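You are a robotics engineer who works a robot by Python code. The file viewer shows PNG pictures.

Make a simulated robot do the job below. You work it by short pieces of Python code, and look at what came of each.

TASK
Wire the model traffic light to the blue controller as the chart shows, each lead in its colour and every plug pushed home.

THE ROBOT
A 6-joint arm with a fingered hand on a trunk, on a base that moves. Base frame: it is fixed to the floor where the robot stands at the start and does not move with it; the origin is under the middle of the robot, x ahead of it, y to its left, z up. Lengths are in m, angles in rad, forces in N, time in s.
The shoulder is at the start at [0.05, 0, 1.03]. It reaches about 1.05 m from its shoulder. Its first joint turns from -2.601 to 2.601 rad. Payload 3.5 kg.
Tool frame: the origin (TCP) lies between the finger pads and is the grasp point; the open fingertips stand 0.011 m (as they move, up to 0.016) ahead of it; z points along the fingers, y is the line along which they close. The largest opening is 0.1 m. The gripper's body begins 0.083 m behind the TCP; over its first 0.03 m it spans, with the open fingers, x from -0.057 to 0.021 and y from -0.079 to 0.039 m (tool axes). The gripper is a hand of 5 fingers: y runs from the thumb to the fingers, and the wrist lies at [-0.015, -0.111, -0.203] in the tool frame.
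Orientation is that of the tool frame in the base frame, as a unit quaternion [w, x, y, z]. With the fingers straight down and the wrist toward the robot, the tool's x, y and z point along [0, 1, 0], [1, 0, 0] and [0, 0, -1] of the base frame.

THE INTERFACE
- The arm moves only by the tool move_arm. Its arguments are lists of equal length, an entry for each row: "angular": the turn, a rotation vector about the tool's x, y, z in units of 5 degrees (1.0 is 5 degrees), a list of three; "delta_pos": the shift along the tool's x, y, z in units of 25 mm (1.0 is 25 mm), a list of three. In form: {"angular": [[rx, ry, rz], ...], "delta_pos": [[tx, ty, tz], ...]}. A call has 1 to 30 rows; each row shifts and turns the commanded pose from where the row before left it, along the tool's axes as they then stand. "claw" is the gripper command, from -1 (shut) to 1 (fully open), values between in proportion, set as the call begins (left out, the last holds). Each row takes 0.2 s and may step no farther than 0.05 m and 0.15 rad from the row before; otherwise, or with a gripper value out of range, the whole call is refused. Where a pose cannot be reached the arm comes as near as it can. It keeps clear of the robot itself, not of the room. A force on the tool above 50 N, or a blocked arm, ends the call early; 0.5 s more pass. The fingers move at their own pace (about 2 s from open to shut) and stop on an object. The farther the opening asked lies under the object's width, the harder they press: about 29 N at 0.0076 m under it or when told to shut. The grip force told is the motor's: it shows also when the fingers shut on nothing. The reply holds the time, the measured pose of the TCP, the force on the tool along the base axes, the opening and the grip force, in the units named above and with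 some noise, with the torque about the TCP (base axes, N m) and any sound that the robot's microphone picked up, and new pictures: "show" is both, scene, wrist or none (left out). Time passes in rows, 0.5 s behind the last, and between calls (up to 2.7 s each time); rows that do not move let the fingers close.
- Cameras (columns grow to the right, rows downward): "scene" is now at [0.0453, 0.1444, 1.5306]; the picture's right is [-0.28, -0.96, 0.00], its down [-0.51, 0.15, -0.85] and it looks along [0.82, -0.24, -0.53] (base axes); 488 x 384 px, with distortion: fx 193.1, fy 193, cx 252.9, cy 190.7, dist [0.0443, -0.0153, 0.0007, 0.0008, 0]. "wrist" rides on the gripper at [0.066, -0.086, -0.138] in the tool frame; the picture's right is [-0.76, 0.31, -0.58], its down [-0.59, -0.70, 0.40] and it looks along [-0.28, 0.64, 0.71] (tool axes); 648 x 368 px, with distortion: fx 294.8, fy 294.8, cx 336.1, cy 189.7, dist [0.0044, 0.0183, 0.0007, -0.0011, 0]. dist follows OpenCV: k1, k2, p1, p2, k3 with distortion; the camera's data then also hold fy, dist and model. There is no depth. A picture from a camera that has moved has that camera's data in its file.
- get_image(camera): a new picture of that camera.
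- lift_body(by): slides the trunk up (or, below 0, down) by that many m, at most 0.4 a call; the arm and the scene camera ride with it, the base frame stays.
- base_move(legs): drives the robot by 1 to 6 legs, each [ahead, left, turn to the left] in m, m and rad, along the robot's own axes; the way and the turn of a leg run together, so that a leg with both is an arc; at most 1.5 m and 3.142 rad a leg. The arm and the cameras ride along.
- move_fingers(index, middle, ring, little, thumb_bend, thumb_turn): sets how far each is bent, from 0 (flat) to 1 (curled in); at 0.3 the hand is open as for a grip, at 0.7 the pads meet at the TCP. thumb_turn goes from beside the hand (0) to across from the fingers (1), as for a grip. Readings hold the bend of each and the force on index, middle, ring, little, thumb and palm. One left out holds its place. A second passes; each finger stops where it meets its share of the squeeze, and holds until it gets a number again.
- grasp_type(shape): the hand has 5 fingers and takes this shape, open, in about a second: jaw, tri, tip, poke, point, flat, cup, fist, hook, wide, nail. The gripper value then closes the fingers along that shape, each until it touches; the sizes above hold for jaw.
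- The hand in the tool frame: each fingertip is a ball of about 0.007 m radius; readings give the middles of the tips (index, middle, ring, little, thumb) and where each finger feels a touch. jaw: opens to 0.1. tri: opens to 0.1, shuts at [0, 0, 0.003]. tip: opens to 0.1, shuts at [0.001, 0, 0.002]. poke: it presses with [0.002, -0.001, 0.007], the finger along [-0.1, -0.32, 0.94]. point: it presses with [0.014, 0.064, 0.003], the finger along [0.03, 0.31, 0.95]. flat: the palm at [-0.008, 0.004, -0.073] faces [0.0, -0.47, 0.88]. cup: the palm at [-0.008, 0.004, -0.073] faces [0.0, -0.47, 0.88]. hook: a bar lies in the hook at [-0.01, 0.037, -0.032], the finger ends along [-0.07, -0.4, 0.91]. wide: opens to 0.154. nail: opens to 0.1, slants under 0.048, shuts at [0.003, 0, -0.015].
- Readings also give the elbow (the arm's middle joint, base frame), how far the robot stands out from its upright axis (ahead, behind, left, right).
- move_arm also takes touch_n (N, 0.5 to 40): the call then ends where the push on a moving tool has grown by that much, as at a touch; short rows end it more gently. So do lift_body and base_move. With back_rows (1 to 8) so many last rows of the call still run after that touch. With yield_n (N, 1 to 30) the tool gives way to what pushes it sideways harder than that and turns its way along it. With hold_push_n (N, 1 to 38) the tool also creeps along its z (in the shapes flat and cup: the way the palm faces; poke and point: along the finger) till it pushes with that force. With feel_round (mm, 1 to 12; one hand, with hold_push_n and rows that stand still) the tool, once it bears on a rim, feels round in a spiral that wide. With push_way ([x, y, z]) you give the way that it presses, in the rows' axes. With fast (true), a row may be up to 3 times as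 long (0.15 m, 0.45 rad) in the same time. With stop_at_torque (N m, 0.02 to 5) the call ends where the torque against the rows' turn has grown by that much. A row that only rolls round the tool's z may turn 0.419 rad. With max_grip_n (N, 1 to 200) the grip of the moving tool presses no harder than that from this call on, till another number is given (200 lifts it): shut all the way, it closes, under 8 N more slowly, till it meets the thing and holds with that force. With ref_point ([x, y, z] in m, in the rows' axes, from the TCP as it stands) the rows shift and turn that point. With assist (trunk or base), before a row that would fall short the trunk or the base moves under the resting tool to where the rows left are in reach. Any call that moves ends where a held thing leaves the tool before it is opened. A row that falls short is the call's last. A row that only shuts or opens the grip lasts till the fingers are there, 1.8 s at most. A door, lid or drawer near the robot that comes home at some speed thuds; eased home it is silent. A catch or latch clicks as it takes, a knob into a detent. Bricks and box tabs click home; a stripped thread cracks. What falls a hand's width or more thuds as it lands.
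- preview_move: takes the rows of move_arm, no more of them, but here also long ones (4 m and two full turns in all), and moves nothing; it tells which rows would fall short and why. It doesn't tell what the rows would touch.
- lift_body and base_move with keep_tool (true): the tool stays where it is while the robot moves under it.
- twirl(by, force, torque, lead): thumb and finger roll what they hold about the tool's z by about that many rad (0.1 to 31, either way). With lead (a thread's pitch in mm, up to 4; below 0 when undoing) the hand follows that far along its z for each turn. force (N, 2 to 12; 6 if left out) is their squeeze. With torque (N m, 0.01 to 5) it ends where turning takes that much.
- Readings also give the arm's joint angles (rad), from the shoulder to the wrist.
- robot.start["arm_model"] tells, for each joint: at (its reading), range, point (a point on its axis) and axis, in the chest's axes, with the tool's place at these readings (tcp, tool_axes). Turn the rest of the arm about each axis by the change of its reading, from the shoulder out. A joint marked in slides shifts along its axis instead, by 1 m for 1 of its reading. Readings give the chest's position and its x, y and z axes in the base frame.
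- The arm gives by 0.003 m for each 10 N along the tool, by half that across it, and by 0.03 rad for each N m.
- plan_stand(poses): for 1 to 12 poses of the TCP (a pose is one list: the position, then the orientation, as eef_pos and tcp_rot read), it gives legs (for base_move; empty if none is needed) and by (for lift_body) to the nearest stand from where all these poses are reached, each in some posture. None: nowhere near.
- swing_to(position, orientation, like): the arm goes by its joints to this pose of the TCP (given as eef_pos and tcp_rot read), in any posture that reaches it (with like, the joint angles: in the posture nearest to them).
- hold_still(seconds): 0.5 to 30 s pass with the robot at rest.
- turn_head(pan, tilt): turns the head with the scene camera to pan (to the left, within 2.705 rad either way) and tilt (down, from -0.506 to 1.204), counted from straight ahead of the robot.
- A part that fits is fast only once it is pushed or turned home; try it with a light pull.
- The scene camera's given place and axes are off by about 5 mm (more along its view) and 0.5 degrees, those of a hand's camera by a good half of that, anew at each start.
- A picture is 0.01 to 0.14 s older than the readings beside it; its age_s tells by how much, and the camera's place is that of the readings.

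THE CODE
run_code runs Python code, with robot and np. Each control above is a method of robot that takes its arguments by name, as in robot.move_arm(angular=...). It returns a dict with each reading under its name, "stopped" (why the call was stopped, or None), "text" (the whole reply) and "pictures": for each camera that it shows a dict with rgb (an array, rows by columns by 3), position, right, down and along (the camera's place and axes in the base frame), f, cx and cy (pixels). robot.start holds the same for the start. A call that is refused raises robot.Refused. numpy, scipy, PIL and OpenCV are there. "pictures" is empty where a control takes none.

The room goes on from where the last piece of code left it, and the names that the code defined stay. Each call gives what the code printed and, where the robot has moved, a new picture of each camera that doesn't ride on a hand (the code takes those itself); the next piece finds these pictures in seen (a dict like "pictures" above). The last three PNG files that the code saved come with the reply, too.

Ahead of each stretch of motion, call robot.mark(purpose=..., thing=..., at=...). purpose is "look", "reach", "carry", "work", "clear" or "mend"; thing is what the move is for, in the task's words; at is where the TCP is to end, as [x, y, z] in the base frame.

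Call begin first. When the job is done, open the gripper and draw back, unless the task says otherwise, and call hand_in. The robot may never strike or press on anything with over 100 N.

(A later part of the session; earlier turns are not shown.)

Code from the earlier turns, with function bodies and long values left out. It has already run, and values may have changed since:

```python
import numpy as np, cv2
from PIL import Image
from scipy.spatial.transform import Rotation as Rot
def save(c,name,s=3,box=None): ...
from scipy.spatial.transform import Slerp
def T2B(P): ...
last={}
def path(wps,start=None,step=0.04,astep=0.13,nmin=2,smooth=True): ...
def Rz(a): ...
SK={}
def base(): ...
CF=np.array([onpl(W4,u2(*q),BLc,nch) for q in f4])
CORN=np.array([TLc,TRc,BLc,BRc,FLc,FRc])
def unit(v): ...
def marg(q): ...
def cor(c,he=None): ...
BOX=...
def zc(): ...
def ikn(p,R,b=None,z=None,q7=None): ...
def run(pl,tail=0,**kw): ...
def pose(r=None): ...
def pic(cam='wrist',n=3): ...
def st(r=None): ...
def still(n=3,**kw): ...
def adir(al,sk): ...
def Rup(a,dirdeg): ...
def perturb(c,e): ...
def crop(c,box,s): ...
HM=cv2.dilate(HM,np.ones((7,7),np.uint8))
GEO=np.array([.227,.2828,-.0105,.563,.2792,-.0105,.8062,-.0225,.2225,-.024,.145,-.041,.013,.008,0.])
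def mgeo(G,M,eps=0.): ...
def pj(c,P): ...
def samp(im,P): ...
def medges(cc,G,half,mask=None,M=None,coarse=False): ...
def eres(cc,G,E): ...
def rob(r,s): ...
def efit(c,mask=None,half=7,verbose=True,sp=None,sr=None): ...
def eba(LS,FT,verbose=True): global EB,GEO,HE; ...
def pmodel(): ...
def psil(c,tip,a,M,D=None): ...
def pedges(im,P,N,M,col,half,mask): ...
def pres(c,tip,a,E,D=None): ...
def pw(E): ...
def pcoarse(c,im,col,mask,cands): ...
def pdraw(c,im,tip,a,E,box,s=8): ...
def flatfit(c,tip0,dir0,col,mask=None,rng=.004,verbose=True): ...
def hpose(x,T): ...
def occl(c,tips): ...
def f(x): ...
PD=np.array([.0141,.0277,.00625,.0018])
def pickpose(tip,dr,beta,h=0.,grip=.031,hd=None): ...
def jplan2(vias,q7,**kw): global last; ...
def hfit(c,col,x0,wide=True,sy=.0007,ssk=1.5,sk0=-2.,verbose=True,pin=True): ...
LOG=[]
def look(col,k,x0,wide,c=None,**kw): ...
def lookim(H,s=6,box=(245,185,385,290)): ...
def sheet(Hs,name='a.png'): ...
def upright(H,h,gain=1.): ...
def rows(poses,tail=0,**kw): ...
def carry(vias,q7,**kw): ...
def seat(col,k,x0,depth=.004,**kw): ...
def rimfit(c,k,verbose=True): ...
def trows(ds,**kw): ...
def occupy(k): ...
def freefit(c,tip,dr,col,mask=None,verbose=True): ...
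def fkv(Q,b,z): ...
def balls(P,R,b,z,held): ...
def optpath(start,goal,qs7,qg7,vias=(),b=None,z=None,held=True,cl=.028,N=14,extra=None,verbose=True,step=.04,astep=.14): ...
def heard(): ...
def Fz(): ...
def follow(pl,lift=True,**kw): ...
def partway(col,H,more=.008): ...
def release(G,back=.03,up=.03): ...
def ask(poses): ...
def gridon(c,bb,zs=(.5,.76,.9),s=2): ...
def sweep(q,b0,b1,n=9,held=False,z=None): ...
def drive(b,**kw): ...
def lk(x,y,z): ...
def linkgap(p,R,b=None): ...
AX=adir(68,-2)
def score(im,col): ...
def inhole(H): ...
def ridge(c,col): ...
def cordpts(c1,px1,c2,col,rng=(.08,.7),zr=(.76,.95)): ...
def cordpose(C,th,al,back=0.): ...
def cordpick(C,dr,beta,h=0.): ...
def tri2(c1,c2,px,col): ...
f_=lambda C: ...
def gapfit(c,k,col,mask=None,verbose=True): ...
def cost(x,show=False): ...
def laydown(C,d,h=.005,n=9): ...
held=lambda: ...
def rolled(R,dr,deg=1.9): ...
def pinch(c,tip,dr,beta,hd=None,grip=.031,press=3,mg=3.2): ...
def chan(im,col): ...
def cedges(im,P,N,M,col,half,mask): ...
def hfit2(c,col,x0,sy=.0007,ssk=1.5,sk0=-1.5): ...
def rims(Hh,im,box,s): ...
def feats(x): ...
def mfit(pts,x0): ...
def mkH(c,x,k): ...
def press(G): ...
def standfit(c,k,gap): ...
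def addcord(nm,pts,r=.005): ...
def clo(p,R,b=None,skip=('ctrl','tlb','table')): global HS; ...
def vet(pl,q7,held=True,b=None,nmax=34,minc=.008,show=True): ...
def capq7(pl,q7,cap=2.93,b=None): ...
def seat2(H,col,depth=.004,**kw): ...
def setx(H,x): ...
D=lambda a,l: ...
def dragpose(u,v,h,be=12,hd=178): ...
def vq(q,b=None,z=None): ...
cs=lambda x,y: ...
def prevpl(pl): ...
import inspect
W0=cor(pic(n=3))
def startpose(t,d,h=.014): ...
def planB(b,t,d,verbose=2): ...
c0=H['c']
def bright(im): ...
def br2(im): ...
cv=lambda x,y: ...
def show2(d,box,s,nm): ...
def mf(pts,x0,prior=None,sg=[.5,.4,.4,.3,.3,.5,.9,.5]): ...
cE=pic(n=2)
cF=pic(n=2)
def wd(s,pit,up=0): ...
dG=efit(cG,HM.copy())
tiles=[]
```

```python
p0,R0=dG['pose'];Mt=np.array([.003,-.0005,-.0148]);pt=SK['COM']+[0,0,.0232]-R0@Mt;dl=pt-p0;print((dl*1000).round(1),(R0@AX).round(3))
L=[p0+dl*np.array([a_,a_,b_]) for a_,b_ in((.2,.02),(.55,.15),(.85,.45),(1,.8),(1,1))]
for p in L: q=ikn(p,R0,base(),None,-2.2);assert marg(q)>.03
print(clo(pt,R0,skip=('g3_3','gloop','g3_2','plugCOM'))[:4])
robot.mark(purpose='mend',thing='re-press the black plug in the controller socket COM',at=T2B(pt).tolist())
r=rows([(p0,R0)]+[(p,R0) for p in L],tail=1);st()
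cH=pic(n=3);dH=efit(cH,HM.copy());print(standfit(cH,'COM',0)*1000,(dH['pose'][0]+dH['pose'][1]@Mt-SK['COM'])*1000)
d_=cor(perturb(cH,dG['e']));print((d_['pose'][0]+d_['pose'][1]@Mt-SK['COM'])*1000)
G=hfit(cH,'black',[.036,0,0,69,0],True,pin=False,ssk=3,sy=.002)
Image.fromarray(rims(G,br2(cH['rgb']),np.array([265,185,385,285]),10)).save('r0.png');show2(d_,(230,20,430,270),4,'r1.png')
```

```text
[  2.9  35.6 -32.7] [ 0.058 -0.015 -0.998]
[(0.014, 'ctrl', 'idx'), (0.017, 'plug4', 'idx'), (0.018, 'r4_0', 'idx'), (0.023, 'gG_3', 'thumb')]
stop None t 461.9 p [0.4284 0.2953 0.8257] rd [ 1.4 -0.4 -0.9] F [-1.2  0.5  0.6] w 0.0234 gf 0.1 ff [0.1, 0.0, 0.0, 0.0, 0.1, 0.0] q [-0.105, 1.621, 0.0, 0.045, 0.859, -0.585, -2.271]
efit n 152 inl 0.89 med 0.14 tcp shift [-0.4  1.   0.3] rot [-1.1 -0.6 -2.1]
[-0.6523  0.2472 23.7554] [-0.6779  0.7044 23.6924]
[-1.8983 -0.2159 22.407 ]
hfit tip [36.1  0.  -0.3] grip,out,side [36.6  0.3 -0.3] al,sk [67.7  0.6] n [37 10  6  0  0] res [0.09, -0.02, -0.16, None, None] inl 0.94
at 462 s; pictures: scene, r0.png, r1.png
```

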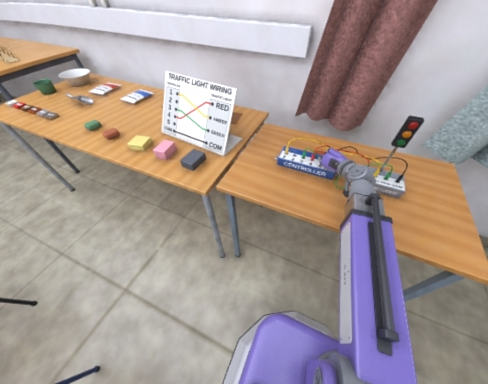

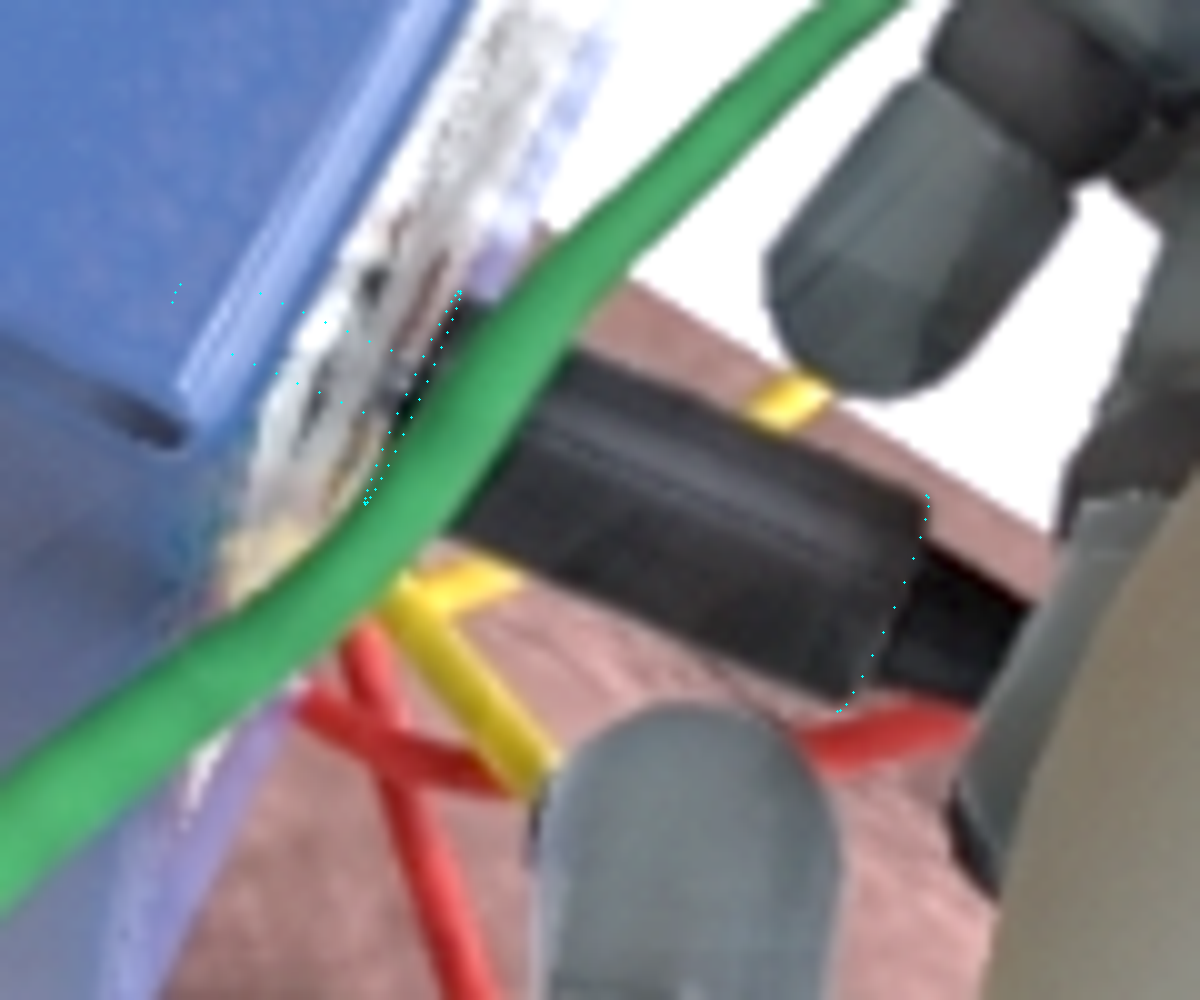

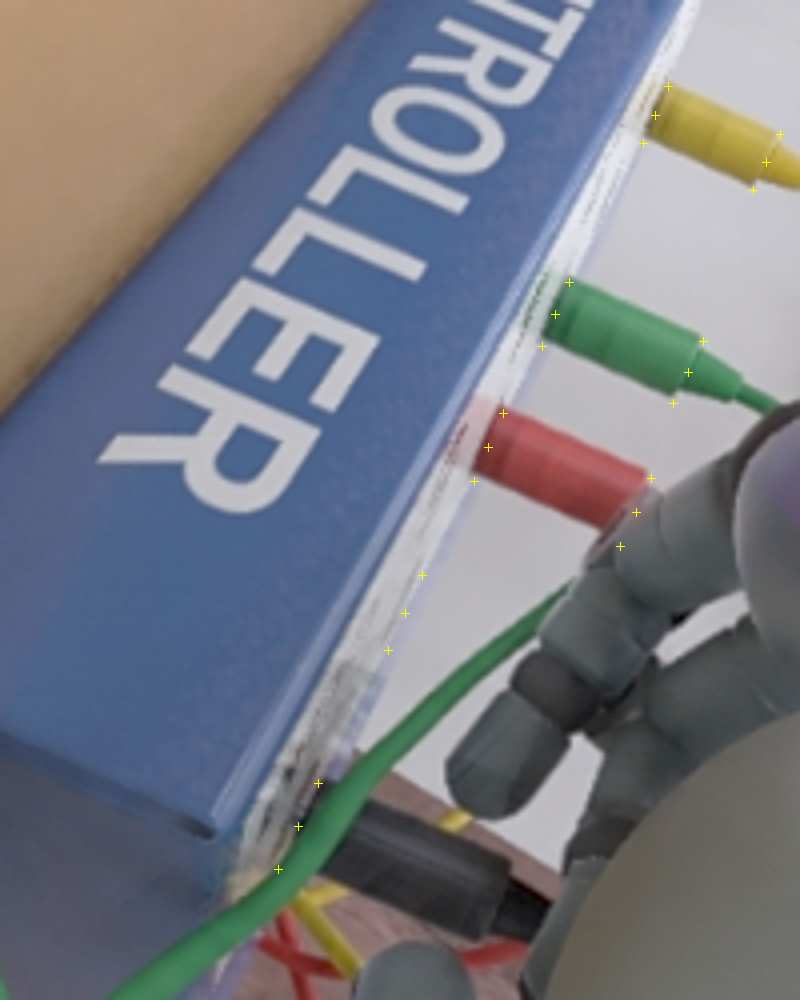

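```python
robot.mark(purpose='work',thing='push the black plug home in the controller socket COM',at=T2B(pose()[0]+[0,0,-.003]).tolist())
dn=pose()[1].T@np.array([0,0,-1.])
still(1,claw=-1,max_grip_n=18)
if last['gripper_force']<12: still(2)
st();trows([dn*.0015]*7,touch_n=14);st();print('heard',heard());cP=pic(n=2)
def gapshow(c_,nm,k_='COM'):
    d_=efit(c_,HM.copy(),verbose=False);h_=hfit(c_,'black',[.0365,0,0,68,0],True,pin=False,ssk=3,sy=.002)
    cc=dict(cor(c_));dz=rimfit(c_,k_,False);p,R=cc['pose'];p2,R2=d_['pose']
    print('gap by rim',round(((p+R@h_['tip'])[2]-dz-GEO[6]+PD[0])*1000,1),'by efit',round(((p2+R2@h_['tip'])[2]-GEO[6]+PD[0])*1000,1))
    bb=np.array([285,200,385,270]);o=crop(dict(rgb=br2(c_['rgb'])),bb,12)
    v=unit((d_['position']-SK[k_])*[1,1,0]);n_=np.cross(v,[0,0,1]);t=np.linspace(-np.pi/2,np.pi/2,13)
    for q_ in pj(d_,SK[k_]+[0,0,.0277]+.0063*(np.cos(t)[:,None]*v+np.sin(t)[:,None]*n_)): cv2.circle(o,tuple(((q_-bb[:2]+.5)*12).astype(int)),2,(255,255,0),-1)
    Image.fromarray(o).save(nm)
gapshow(cH,'r0.png');gapshow(cP,'r1.png')
```

```text
stop None t 463.6 p [0.4279 0.2963 0.826 ] rd [ 2.1 -1.7 -0.8] F [-0.   0.   0.4] w 0.0057 gf 18.2 ff [18.0, 0.0, 0.0, 0.0, 18.6, 0.1] q [-0.105, 1.623, 0.0, 0.045, 0.857, -0.586, -2.269]
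stop stopped in row 7: the force on the tool changed by as much as was aske t 465.5 p [0.4291 0.2944 0.8239] rd [-0.  -1.1 -0.5] F [ 0.2 -0.8  6.8] w 0.0056 gf 18.2 ff [19.5, 0.0, 0.0, 0.1, 18.4, 0.0] q [-0.105, 1.618, 0.0, 0.045, 0.862, -0.585, -2.267]
    ["stopped in row 7: the force on the tool changed by as much as was asked; the commanded pose now lies on the row's line, as far along as the tool got"]
heard []
hfit tip [36.1  0.1 -0.3] grip,out,side [36.6  0.3 -0.3] al,sk [67.7  0.6] n [37 10  6  0  0] res [0.09, -0.02, -0.16, None, None] inl 0.94
gap by rim 1.6 by efit 1.6
hfit tip [35.5 -0.6 -1.5] grip,out,side [35.2  0.6 -0.1] al,sk [68.4  0. ] n [16 10  3  0  0] res [0.27, 0.0, -0.13, None, None] inl 0.86
gap by rim -0.2 by efit -0.1
at 466 s; pictures: scene, r0.png, r1.png
```

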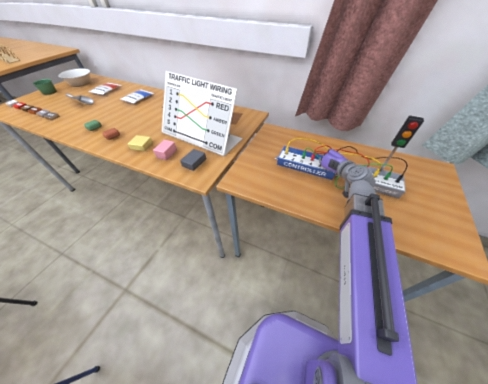

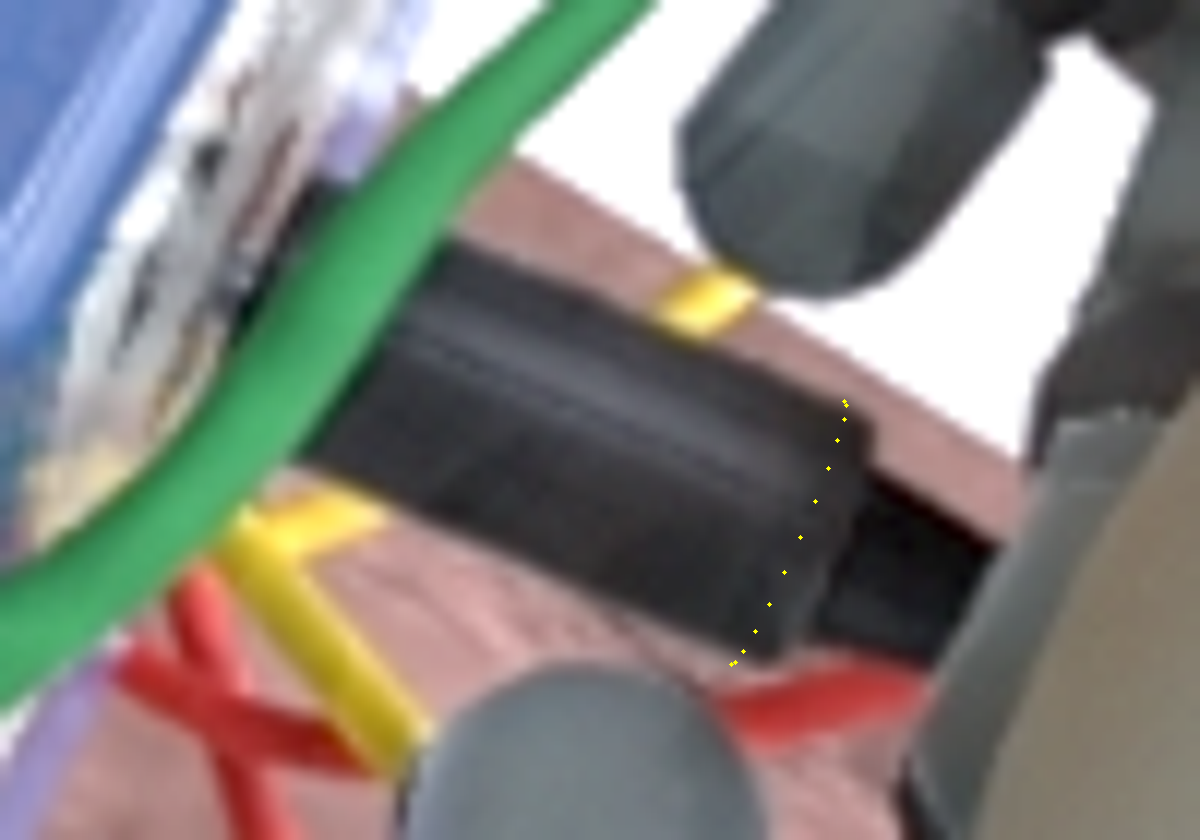

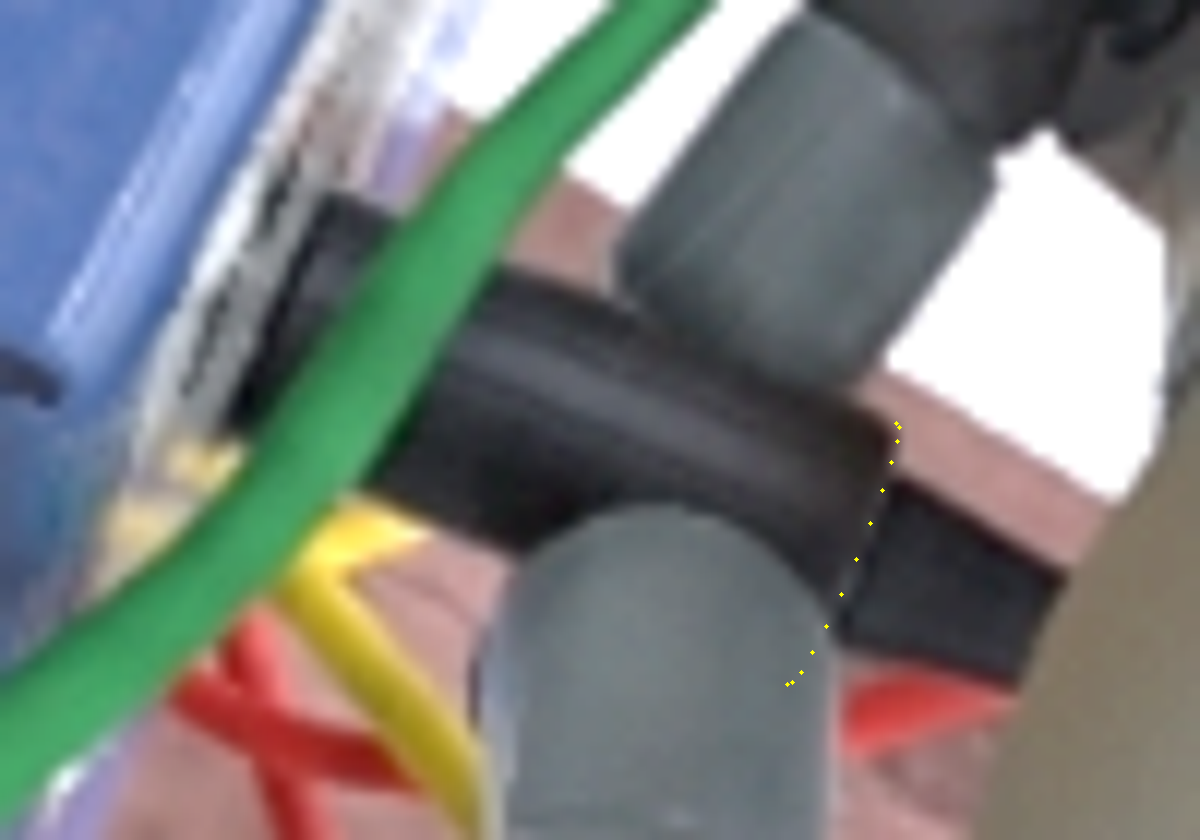

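```python
robot.mark(purpose='work',thing='check the black plug in COM with a light pull',at=T2B(pose()[0]+[0,0,.003]).tolist())
L=(6.8+2.5)/1.9/1000+.0024;trows([-dn*L/3]*3+[0*dn]*2);st();cQ=pic(n=2);gapshow(cQ,'r1.png');print(last['text'][:400])
```

```text
stop None t 466.6 p [0.4282 0.2954 0.8282] rd [ 2.1 -0.4 -1.3] F [ 0.1 -0.2 -8.1] w 0.005 gf 18.1 ff [17.4, 0.0, 0.1, 0.0, 17.7, 0.0] q [-0.106, 1.627, 0.0, 0.045, 0.848, -0.586, -2.262]
hfit tip [37.5  0.  -0.8] grip,out,side [36.6  2.   1.3] al,sk [70.3  0.1] n [19 10  3  0  0] res [0.11, -0.01, -0.12, None, None] inl 0.97
gap by rim 1.3 by efit 1.3
t: 466.6
eef_pos: [1.2497, -0.2008, 0.8269]
tcp_rot: [0.532, -0.268, 0.786, 0.164]
wrist_force: [-0.6, -1.3, -7.5]
mean force: [-0.05, -0.19, -8.11]
ft_torque: [0.05, -0.09, 0.03]
gripper_width: 0.005
gripper_force: 18.1
shape: nail
bend: [0.77, 1.0, 1.0, 1.0, 0.47, 1.0]
finger forces: [17.4, 0.0, 0.1, 0.0, 17.7, 0.0]
fingertips: [[0.0039, 0.0098, -0.0152], [-0.0083, -0.0148, -0.0489], [-0.0231, -
at 467 s; pictures: scene, r1.png
```

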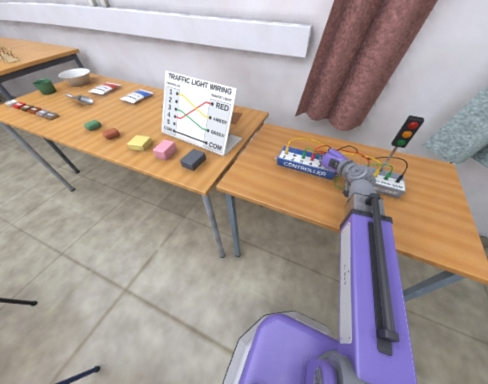

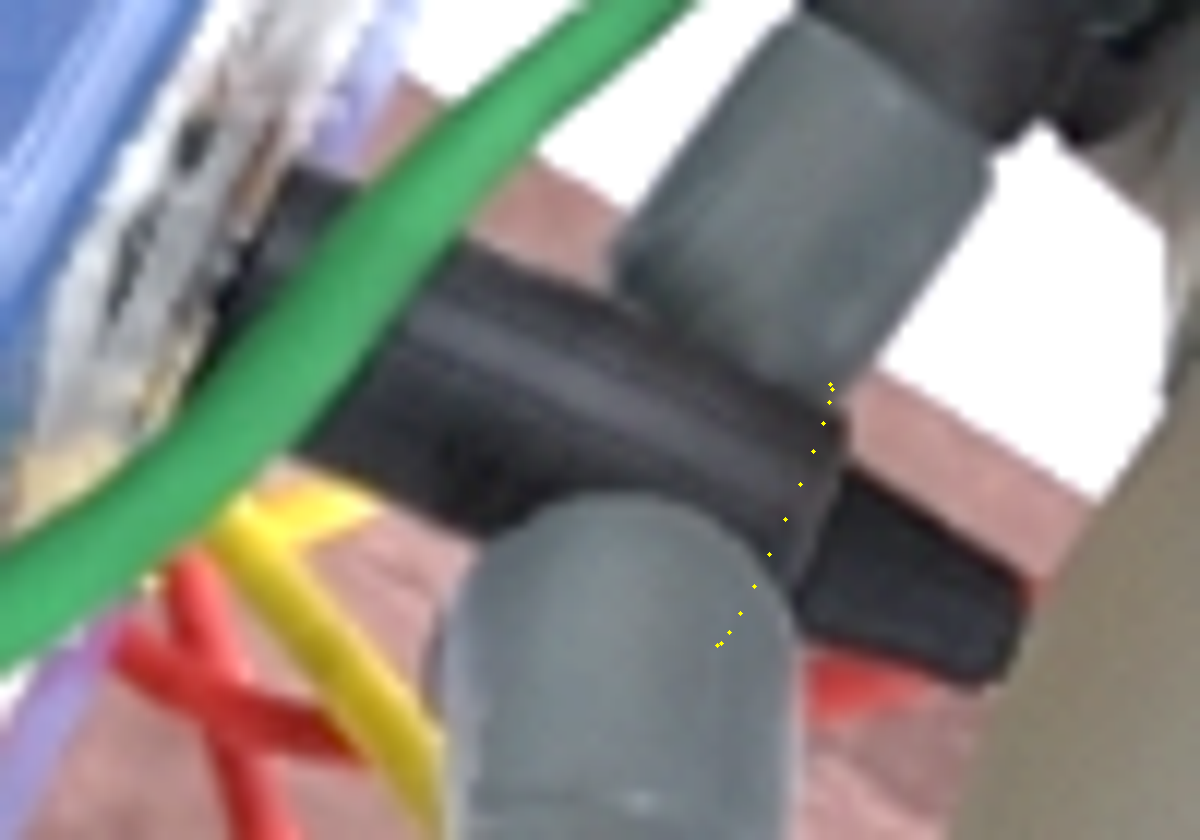

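```python
robot.mark(purpose='work',thing='push the black plug home in the controller socket COM',at=T2B(pose()[0]+[0,0,-.004]).tolist())
trows([dn*.0021]*4+[0*dn]);st();cR=pic(n=2);gapshow(cR,'r1.png')
```

```text
stop None t 467.8 p [0.4289 0.2939 0.8229] rd [ 0.4 -0.4 -0.1] F [-1.1  0.1  8.6] w 0.0051 gf 17.8 ff [19.9, 0.0, 0.0, 0.0, 18.7, 0.0] q [-0.106, 1.616, 0.0, 0.044, 0.859, -0.579, -2.269]
hfit tip [34.6  0.  -0.2] grip,out,side [34.9  1.7  1. ] al,sk [67.7 -0.4] n [17 10  3  0  0] res [0.09, -0.03, -0.1, None, None] inl 1.0
gap by rim 0.9 by efit 0.9
at 468 s; pictures: scene, r1.png
```

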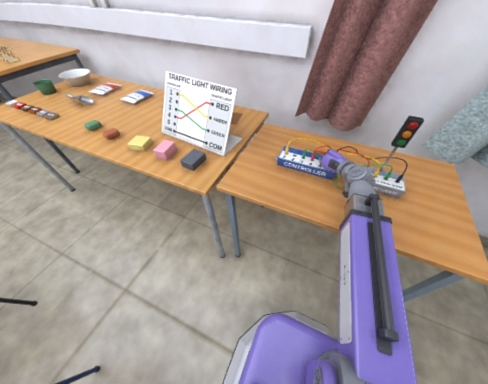

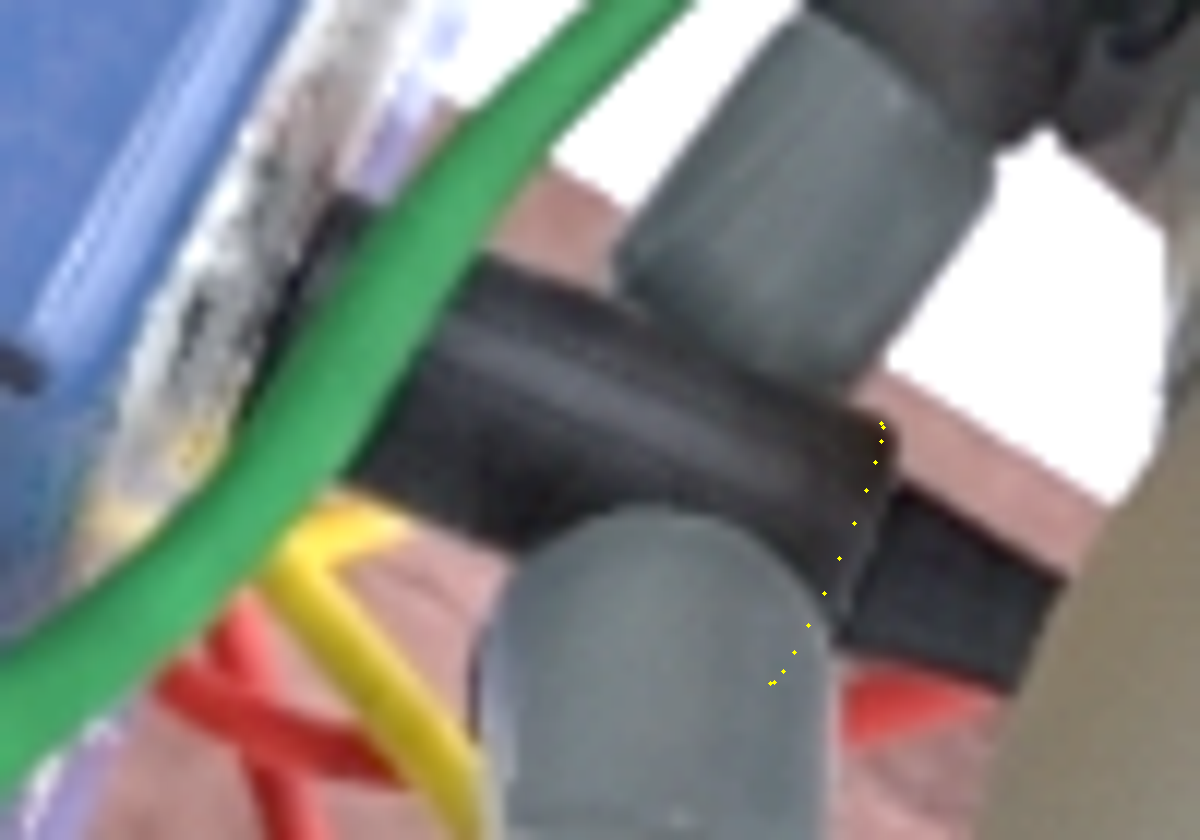

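```python
trows([dn*.0014]*3+[0*dn]);st();cR=pic(n=2);gapshow(cR,'r1.png')
```

```text
stop None t 468.6 p [0.4284 0.2935 0.8219] rd [ 1.8 -0.4 -0.9] F [-1.1  0.4 15.7] w 0.0055 gf 17.6 ff [20.3, 0.0, 0.0, 0.0, 18.6, 0.1] q [-0.105, 1.614, 0.0, 0.044, 0.862, -0.578, -2.271]
hfit tip [33.7  0.1 -0.5] grip,out,side [34.7  1.3  0.3] al,sk [67.   0.4] n [16 10  3  0  0] res [0.15, -0.0, -0.13, None, None] inl 1.0
gap by rim -0.1 by efit -0.0
at 469 s; pictures: scene, r1.png
```

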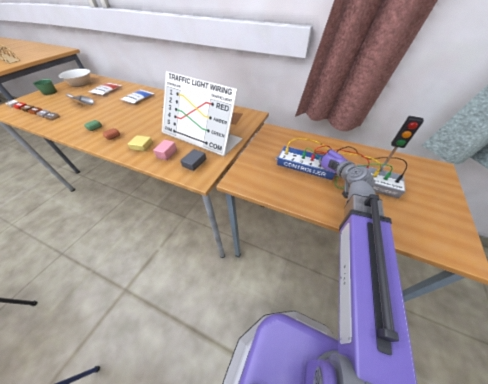

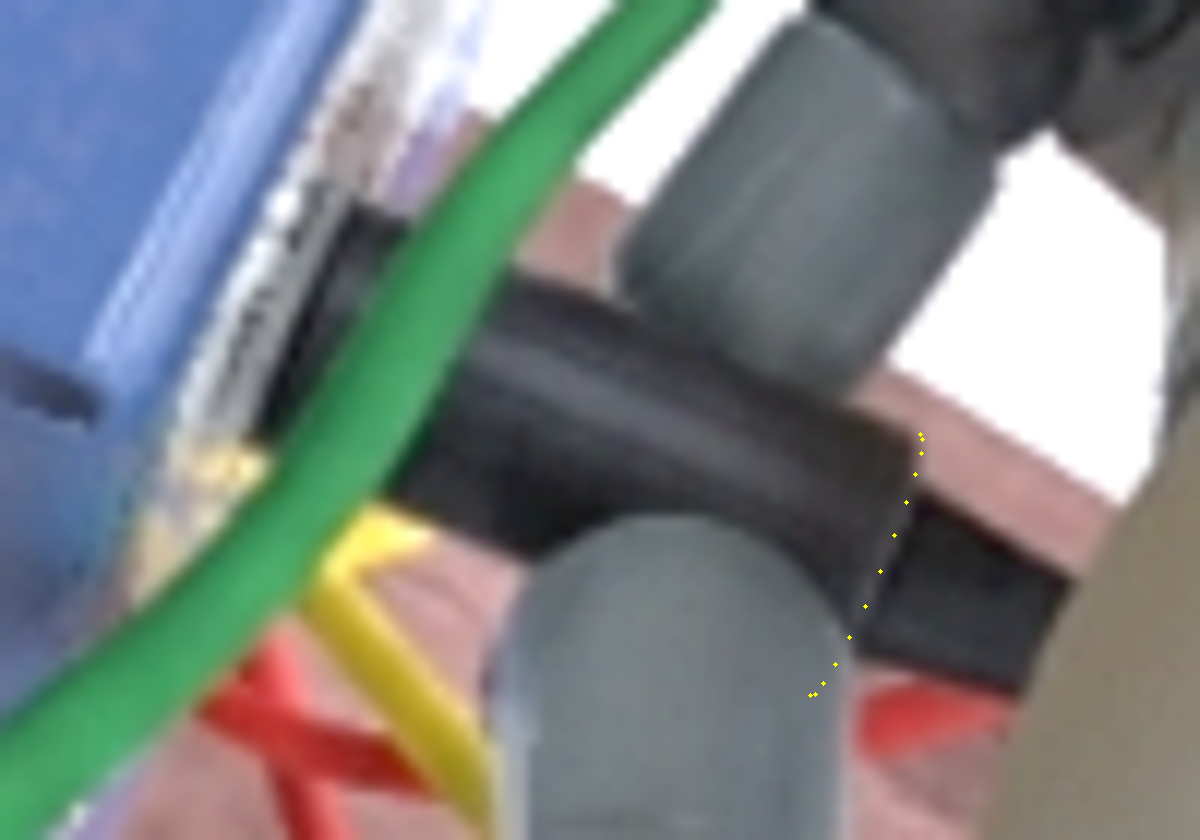

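```python
p0,R0=pose()
robot.mark(purpose='clear',thing='black plug in the controller socket COM',at=T2B(p0+[-.002,-.036,.042]).tolist())
trows([-dn*.0026]*2);st()
p0,R0=pose();L=[(0,0,0),(0,-.5,1),(0,-6,5),(-1,-17,13),(-2,-28,25),(-2,-34,38)]
for d_ in L: q=ikn(p0+np.array(d_)/1000,R0,base(),None,-2.2);assert marg(q)>.03
r=rows([(p0,R0)]+[(p0+np.array(d_)/1000,R0) for d_ in L],claw=-.56);st()
cG=pic(n=3);save(cG,'w.png',2);dG=efit(cG,HM.copy())
def shoulder(dG,ks,s=10):
    T_=[]
    for k_ in ks:
        q=pj(dG,[SK[k_]+[0,0,.014]])[0].astype(int);bb=np.array([q[0]-32,q[1]-24,q[0]+32,q[1]+24]);o=crop(dict(rgb=br2(dG['rgb']) if 'COM' in k_ else bright(dG['rgb'])),bb,s)
        v=unit((dG['position']-SK[k_])*[1,1,0]);n_=np.cross(v,[0,0,1]);t=np.linspace(-np.pi/2,np.pi/2,9)
        for q_ in pj(dG,SK[k_]+[0,0,.0277]+.0063*(np.cos(t)[:,None]*v+np.sin(t)[:,None]*n_)): cv2.circle(o,tuple(((q_-bb[:2]+.5)*s).astype(int)),2,(0,255,255),-1)
        T_.append(o)
    return np.vstack([np.hstack(T_[:2]),np.hstack(T_[2:])])
Image.fromarray(shoulder(dG,('COM','4','3','1'))).save('g.png')
```

```text
stop None t 469.3 p [0.4285 0.2946 0.8229] rd [1.  0.  0.4] F [-1.3 -0.3  5.7] w 0.0054 gf 17.5 ff [19.6, 0.1, 0.1, 0.0, 18.1, 0.0] q [-0.105, 1.62, 0.0, 0.044, 0.853, -0.583, -2.262]
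stop None t 472.0 p [0.4275 0.2608 0.8602] rd [ 1.4 -0.6 -1.9] F [-0.4 -0.3  0.9] w 0.0228 gf 0.0 ff [0.0, 0.0, 0.0, 0.0, 0.0, 0.0] q [-0.117, 1.696, 0.0, 0.014, 0.759, -0.628, -2.152]
efit n 201 inl 0.97 med 0.07 tcp shift [-0.4  0.1 -0.9] rot [-1.5 -0.6  1. ]
at 472 s; pictures: scene, w.png, g.png
```

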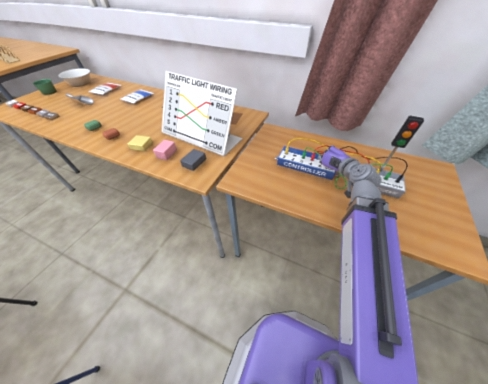

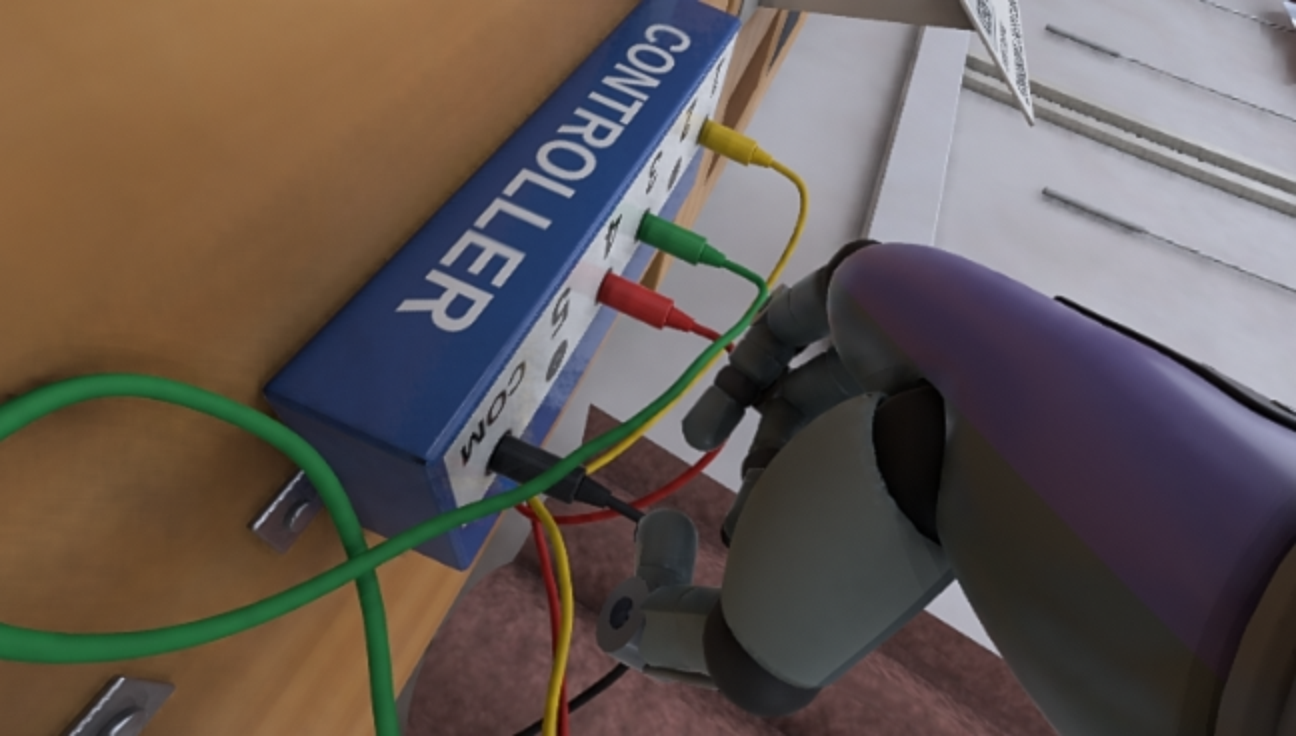

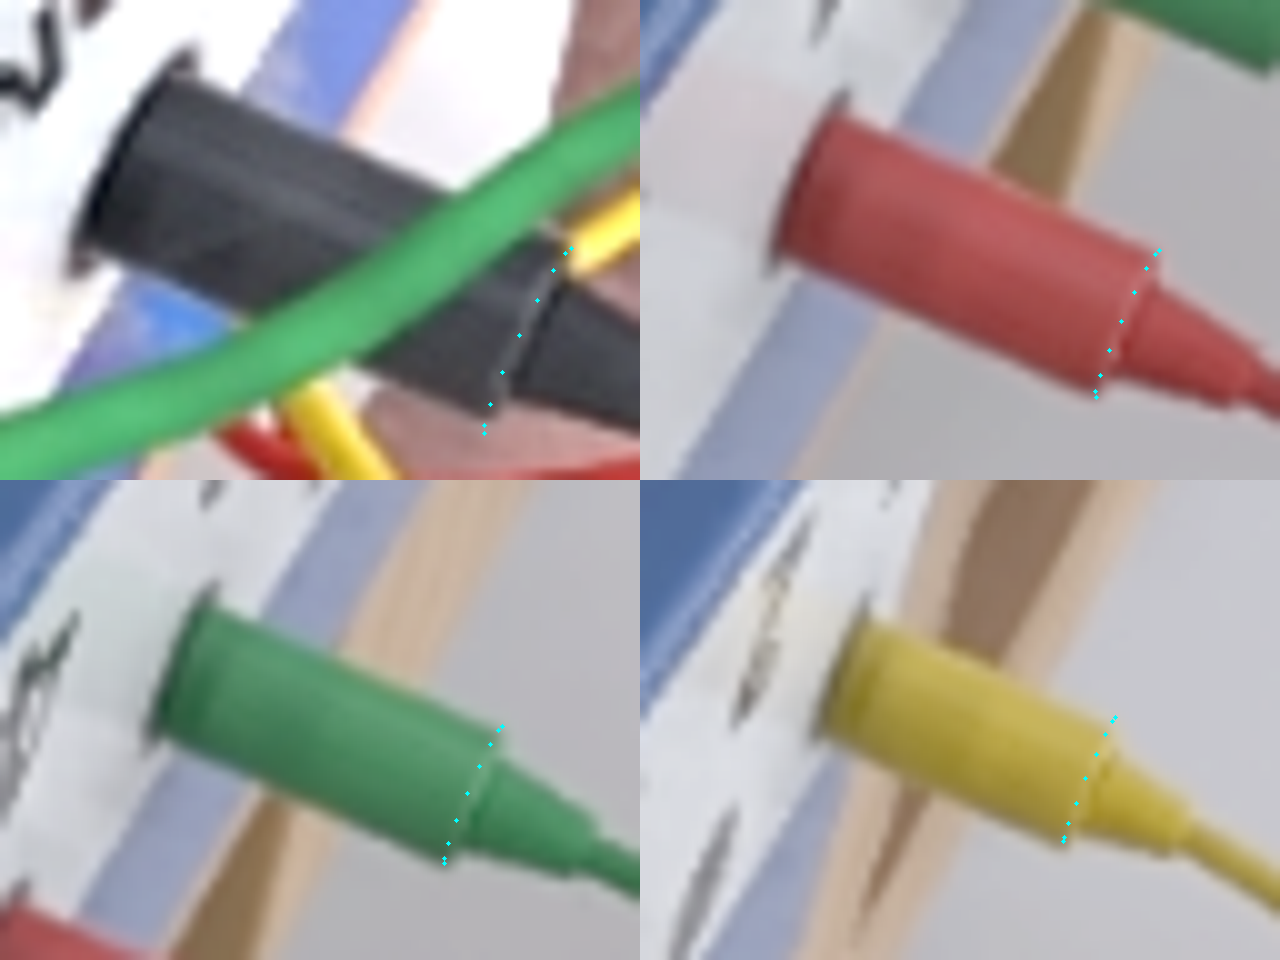

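```python
d0=efit(W0,HM.copy());Image.fromarray(shoulder(d0,('COMt','GRN','AMB','RED'),10)).save('g.png')
print(CORN,CF if len(CF)<20 else CF.shape)
import re
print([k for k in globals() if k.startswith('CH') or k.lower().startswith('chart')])
```

```text
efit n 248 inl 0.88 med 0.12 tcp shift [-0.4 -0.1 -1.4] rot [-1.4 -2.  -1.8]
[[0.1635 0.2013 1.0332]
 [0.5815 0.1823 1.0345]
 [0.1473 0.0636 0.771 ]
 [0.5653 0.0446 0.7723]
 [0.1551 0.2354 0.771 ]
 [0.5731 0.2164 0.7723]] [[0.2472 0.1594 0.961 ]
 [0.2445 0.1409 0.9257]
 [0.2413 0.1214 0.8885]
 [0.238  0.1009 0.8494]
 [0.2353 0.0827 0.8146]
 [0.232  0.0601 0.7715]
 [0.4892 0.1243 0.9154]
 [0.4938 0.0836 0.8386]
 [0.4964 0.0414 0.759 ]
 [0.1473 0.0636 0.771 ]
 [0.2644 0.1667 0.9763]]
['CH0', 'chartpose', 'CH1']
at 472 s; pictures: g.png
```

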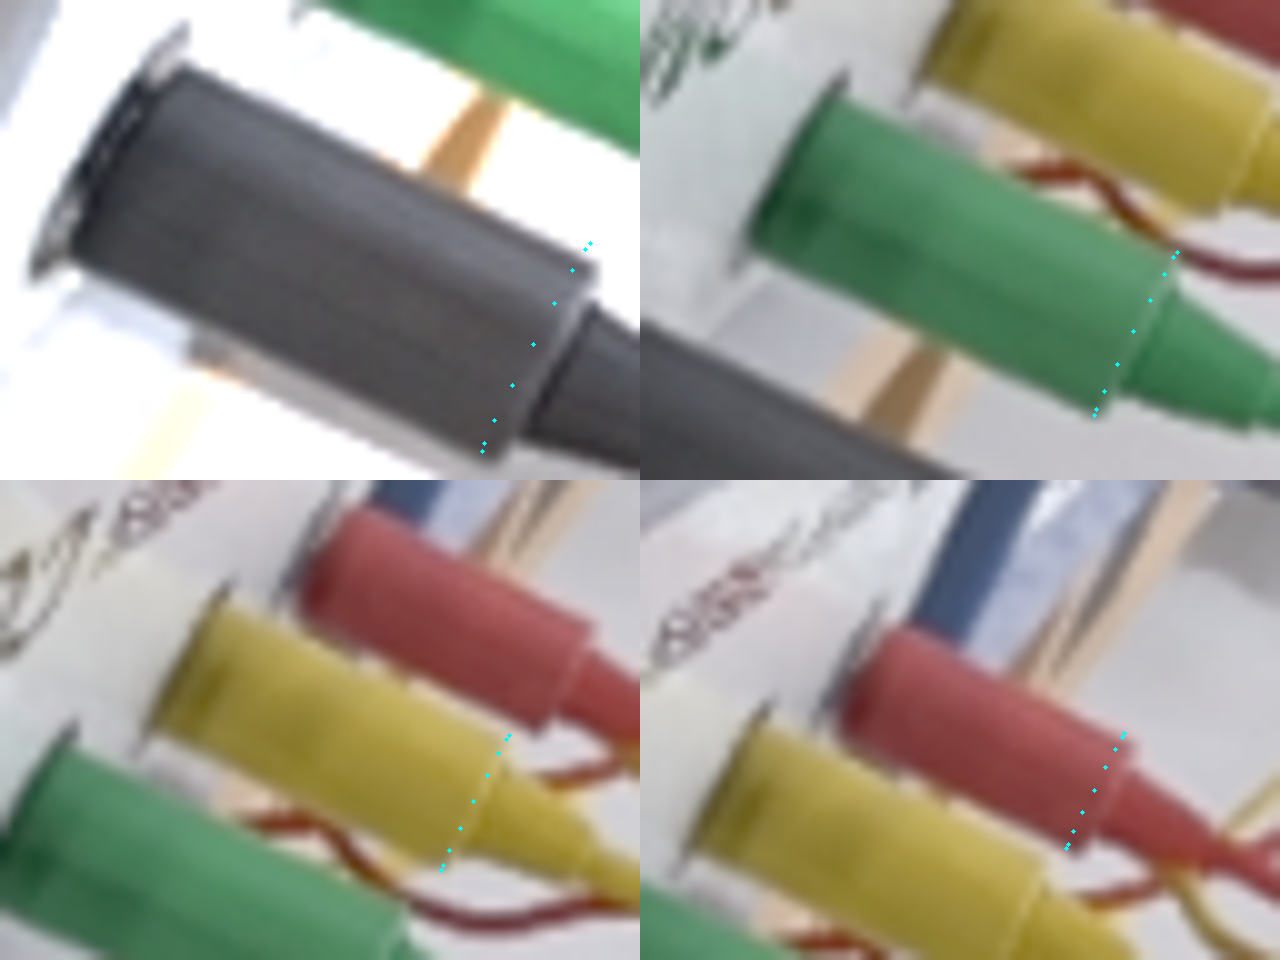

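```python
S1=pic('scene',4)
def grippose(k,th,h=.0228,back=0,up=0,pit=0):
    R=Rup(adir(68-pit,0),th);return SK[k]+[0,0,h+up]-back*(Rz(th)@[1.,0,0])-R@Mt,R
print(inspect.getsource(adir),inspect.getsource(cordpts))
sk_=('gG_0','gG_1','gG_2','gG_3','gloop','g3_3','g3_2')
for k_,ths,q7 in(('RED',(45,52,60,66),-1.),('COMt',(100,110,120),-2.7)):
    for th in ths:
        for back,up,pit in((0,0,0),(.035,.04,0),(.035,.07,6)):
            p,R=grippose(k_,th,back=back,up=up,pit=pit);q=ikn(p,R,base(),None,q7);print(k_,th,back,up,q.round(2),round(marg(q),3),[x for x in clo(p,R,skip=sk_+('plug'+k_,'table')) if x[0]<.02][:5])
```

```text
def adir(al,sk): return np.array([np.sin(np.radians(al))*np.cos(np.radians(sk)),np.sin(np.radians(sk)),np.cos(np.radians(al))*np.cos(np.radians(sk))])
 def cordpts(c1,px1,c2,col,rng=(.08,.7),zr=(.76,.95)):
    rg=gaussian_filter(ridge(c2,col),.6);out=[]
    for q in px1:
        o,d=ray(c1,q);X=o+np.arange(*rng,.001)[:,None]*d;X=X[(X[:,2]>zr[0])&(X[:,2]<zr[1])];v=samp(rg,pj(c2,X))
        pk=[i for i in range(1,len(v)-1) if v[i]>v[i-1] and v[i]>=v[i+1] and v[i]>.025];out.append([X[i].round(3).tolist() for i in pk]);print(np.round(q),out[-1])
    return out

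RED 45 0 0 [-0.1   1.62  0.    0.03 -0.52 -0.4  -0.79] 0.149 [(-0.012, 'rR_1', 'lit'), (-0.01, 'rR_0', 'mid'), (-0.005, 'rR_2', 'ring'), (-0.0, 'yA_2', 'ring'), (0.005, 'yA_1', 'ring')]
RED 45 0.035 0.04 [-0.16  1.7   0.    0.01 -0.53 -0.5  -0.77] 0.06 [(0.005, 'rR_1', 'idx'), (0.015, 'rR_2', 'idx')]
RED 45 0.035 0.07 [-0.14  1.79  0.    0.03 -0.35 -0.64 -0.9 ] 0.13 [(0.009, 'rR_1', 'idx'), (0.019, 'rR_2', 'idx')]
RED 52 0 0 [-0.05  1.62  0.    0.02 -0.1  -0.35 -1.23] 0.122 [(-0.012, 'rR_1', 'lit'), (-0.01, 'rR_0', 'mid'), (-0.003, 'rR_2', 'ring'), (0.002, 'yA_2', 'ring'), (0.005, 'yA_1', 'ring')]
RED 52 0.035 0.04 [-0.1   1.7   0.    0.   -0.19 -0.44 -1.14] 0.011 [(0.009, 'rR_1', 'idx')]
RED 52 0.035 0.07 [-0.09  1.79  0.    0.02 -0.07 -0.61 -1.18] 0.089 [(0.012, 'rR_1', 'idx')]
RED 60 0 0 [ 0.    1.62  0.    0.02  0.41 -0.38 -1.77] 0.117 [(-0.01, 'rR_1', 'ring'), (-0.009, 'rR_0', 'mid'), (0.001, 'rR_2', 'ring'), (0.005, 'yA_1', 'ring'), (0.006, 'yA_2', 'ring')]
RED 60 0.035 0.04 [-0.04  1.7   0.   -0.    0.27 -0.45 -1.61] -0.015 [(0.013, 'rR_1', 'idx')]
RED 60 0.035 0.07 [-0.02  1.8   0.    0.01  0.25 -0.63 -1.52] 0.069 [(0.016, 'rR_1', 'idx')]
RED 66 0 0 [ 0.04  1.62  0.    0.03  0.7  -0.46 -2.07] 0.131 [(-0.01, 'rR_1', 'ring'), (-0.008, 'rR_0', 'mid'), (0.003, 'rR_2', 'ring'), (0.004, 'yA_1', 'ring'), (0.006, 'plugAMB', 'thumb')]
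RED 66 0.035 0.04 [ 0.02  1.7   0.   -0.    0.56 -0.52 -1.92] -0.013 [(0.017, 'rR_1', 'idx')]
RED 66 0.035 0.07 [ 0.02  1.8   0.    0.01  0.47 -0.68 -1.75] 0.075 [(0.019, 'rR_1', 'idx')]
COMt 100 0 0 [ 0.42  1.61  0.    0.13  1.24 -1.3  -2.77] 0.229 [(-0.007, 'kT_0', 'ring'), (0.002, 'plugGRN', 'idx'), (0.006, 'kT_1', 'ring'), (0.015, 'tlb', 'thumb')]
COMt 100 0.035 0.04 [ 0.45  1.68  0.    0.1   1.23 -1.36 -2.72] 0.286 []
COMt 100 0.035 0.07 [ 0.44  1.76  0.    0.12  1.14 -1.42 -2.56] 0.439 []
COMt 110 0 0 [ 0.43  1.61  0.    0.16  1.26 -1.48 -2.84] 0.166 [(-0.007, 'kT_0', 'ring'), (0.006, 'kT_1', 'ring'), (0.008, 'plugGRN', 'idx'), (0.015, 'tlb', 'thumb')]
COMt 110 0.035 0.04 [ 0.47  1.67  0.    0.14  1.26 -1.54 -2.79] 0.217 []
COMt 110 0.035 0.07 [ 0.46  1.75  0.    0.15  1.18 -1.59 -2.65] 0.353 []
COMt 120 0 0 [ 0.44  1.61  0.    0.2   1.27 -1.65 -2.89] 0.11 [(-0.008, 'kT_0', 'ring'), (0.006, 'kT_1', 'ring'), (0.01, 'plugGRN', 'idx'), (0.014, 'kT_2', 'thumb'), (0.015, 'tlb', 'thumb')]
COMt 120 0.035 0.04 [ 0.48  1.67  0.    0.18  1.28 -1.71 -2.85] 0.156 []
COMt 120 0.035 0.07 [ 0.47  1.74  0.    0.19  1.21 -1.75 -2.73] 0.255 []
at 472 s; pictures: none, as the robot has not moved
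```

```python
addcord('kC_',[(.4274,.281,.84),(.432,.29,.872),(.46,.32,.882),(.50,.36,.85)])
for k_ in[k for k in BOX if k.startswith('kT_')]: BOX.pop(k_)
addcord('kT_',[(.682,.278,.84),(.684,.29,.872),(.675,.32,.88),(.63,.36,.85)])
p0,R0=pose();pH,RH=grippose('RED',60,back=.033,up=.072,pit=8)
Rm=Slerp([0,1],Rot.from_matrix([R0,RH]))([.12,.5]).as_matrix()
pl=path([(p0+[.008,0,.032],Rm[0]),((p0+pH)/2+[0,.004,.026],Rm[1]),(pH,RH)],step=.028,astep=.1)
q7=-2.15
for p,R in zip(*pl): q=ikn(p,R,base(),None,q7);q7=q[6];print(p.round(3),q.round(2),round(marg(q),3),clo(p,R)[:2])
okv=vet(pl,-2.15,held=False,nmax=12,minc=.002)
if okv:
    robot.mark(purpose='reach',thing='red plug in the light socket RED, to press it flush',at=T2B(pH).tolist())
    run(pl,tail=1);st();cA=pic(n=3);dA=efit(cA,HM.copy());save(cA,'w.png',2);S2=pic('scene',4);save(S2,'s1.png',8,(270,110,420,210))
```

```text
[0.427 0.261 0.86 ] [-0.12  1.7   0.    0.02  0.75 -0.63 -2.14] 0.098 [(-0.011, 'g3_3', 'idx'), (0.014, 'g3_2', 'idx')]
[0.431 0.261 0.872] [-0.12  1.72  0.    0.02  0.7  -0.64 -2.08] 0.102 [(-0.006, 'g3_3', 'idx'), (0.015, 'g3_2', 'idx')]
[0.44  0.261 0.893] [-0.12  1.77  0.    0.02  0.62 -0.66 -1.97] 0.112 [(0.015, 'g3_3', 'idx'), (0.02, 'g3_2', 'idx')]
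[0.465 0.264 0.898] [-0.09  1.79  0.    0.02  0.54 -0.66 -1.87] 0.112 [(0.021, 'g3_3', 'idx'), (0.025, 'gG_3', 'thumb')]
[0.49  0.266 0.904] [-0.07  1.8   0.    0.02  0.47 -0.67 -1.78] 0.118 [(0.026, 'kC_1', 'idx'), (0.028, 'g3_3', 'idx')]
[0.515 0.265 0.9  ] [-0.05  1.81  0.    0.02  0.38 -0.67 -1.67] 0.106 [(0.015, 'gG_2', 'thumb'), (0.027, 'gG_3', 'thumb')]
[0.54  0.264 0.897] [-0.03  1.81  0.    0.02  0.3  -0.67 -1.56] 0.101 [(0.006, 'gG_2', 'thumb'), (0.02, 'rR_1', 'idx')]
[0.553 0.263 0.895] [-0.02  1.81  0.    0.02  0.26 -0.67 -1.51] 0.102 [(0.004, 'gG_2', 'thumb'), (0.015, 'rR_1', 'idx')]
vet True rows 7 margin 0.098 jump 0.11 bad []
stop None t 473.9 p [0.5519 0.2652 0.8942] rd [ 1.5 -1.1 -0. ] F [ 1.3  0.  -0.1] w 0.0228 gf 0.1 ff [0.0, 0.0, 0.0, 0.0, 0.0, 0.0] q [-0.01, 1.808, 0.0, 0.016, 0.276, -0.672, -1.532]
efit n 127 inl 0.99 med 0.05 tcp shift [-0.1 -0.4  0.2] rot [0.7 0.9 1.3]
at 474 s; pictures: scene, w.png, s1.png
```

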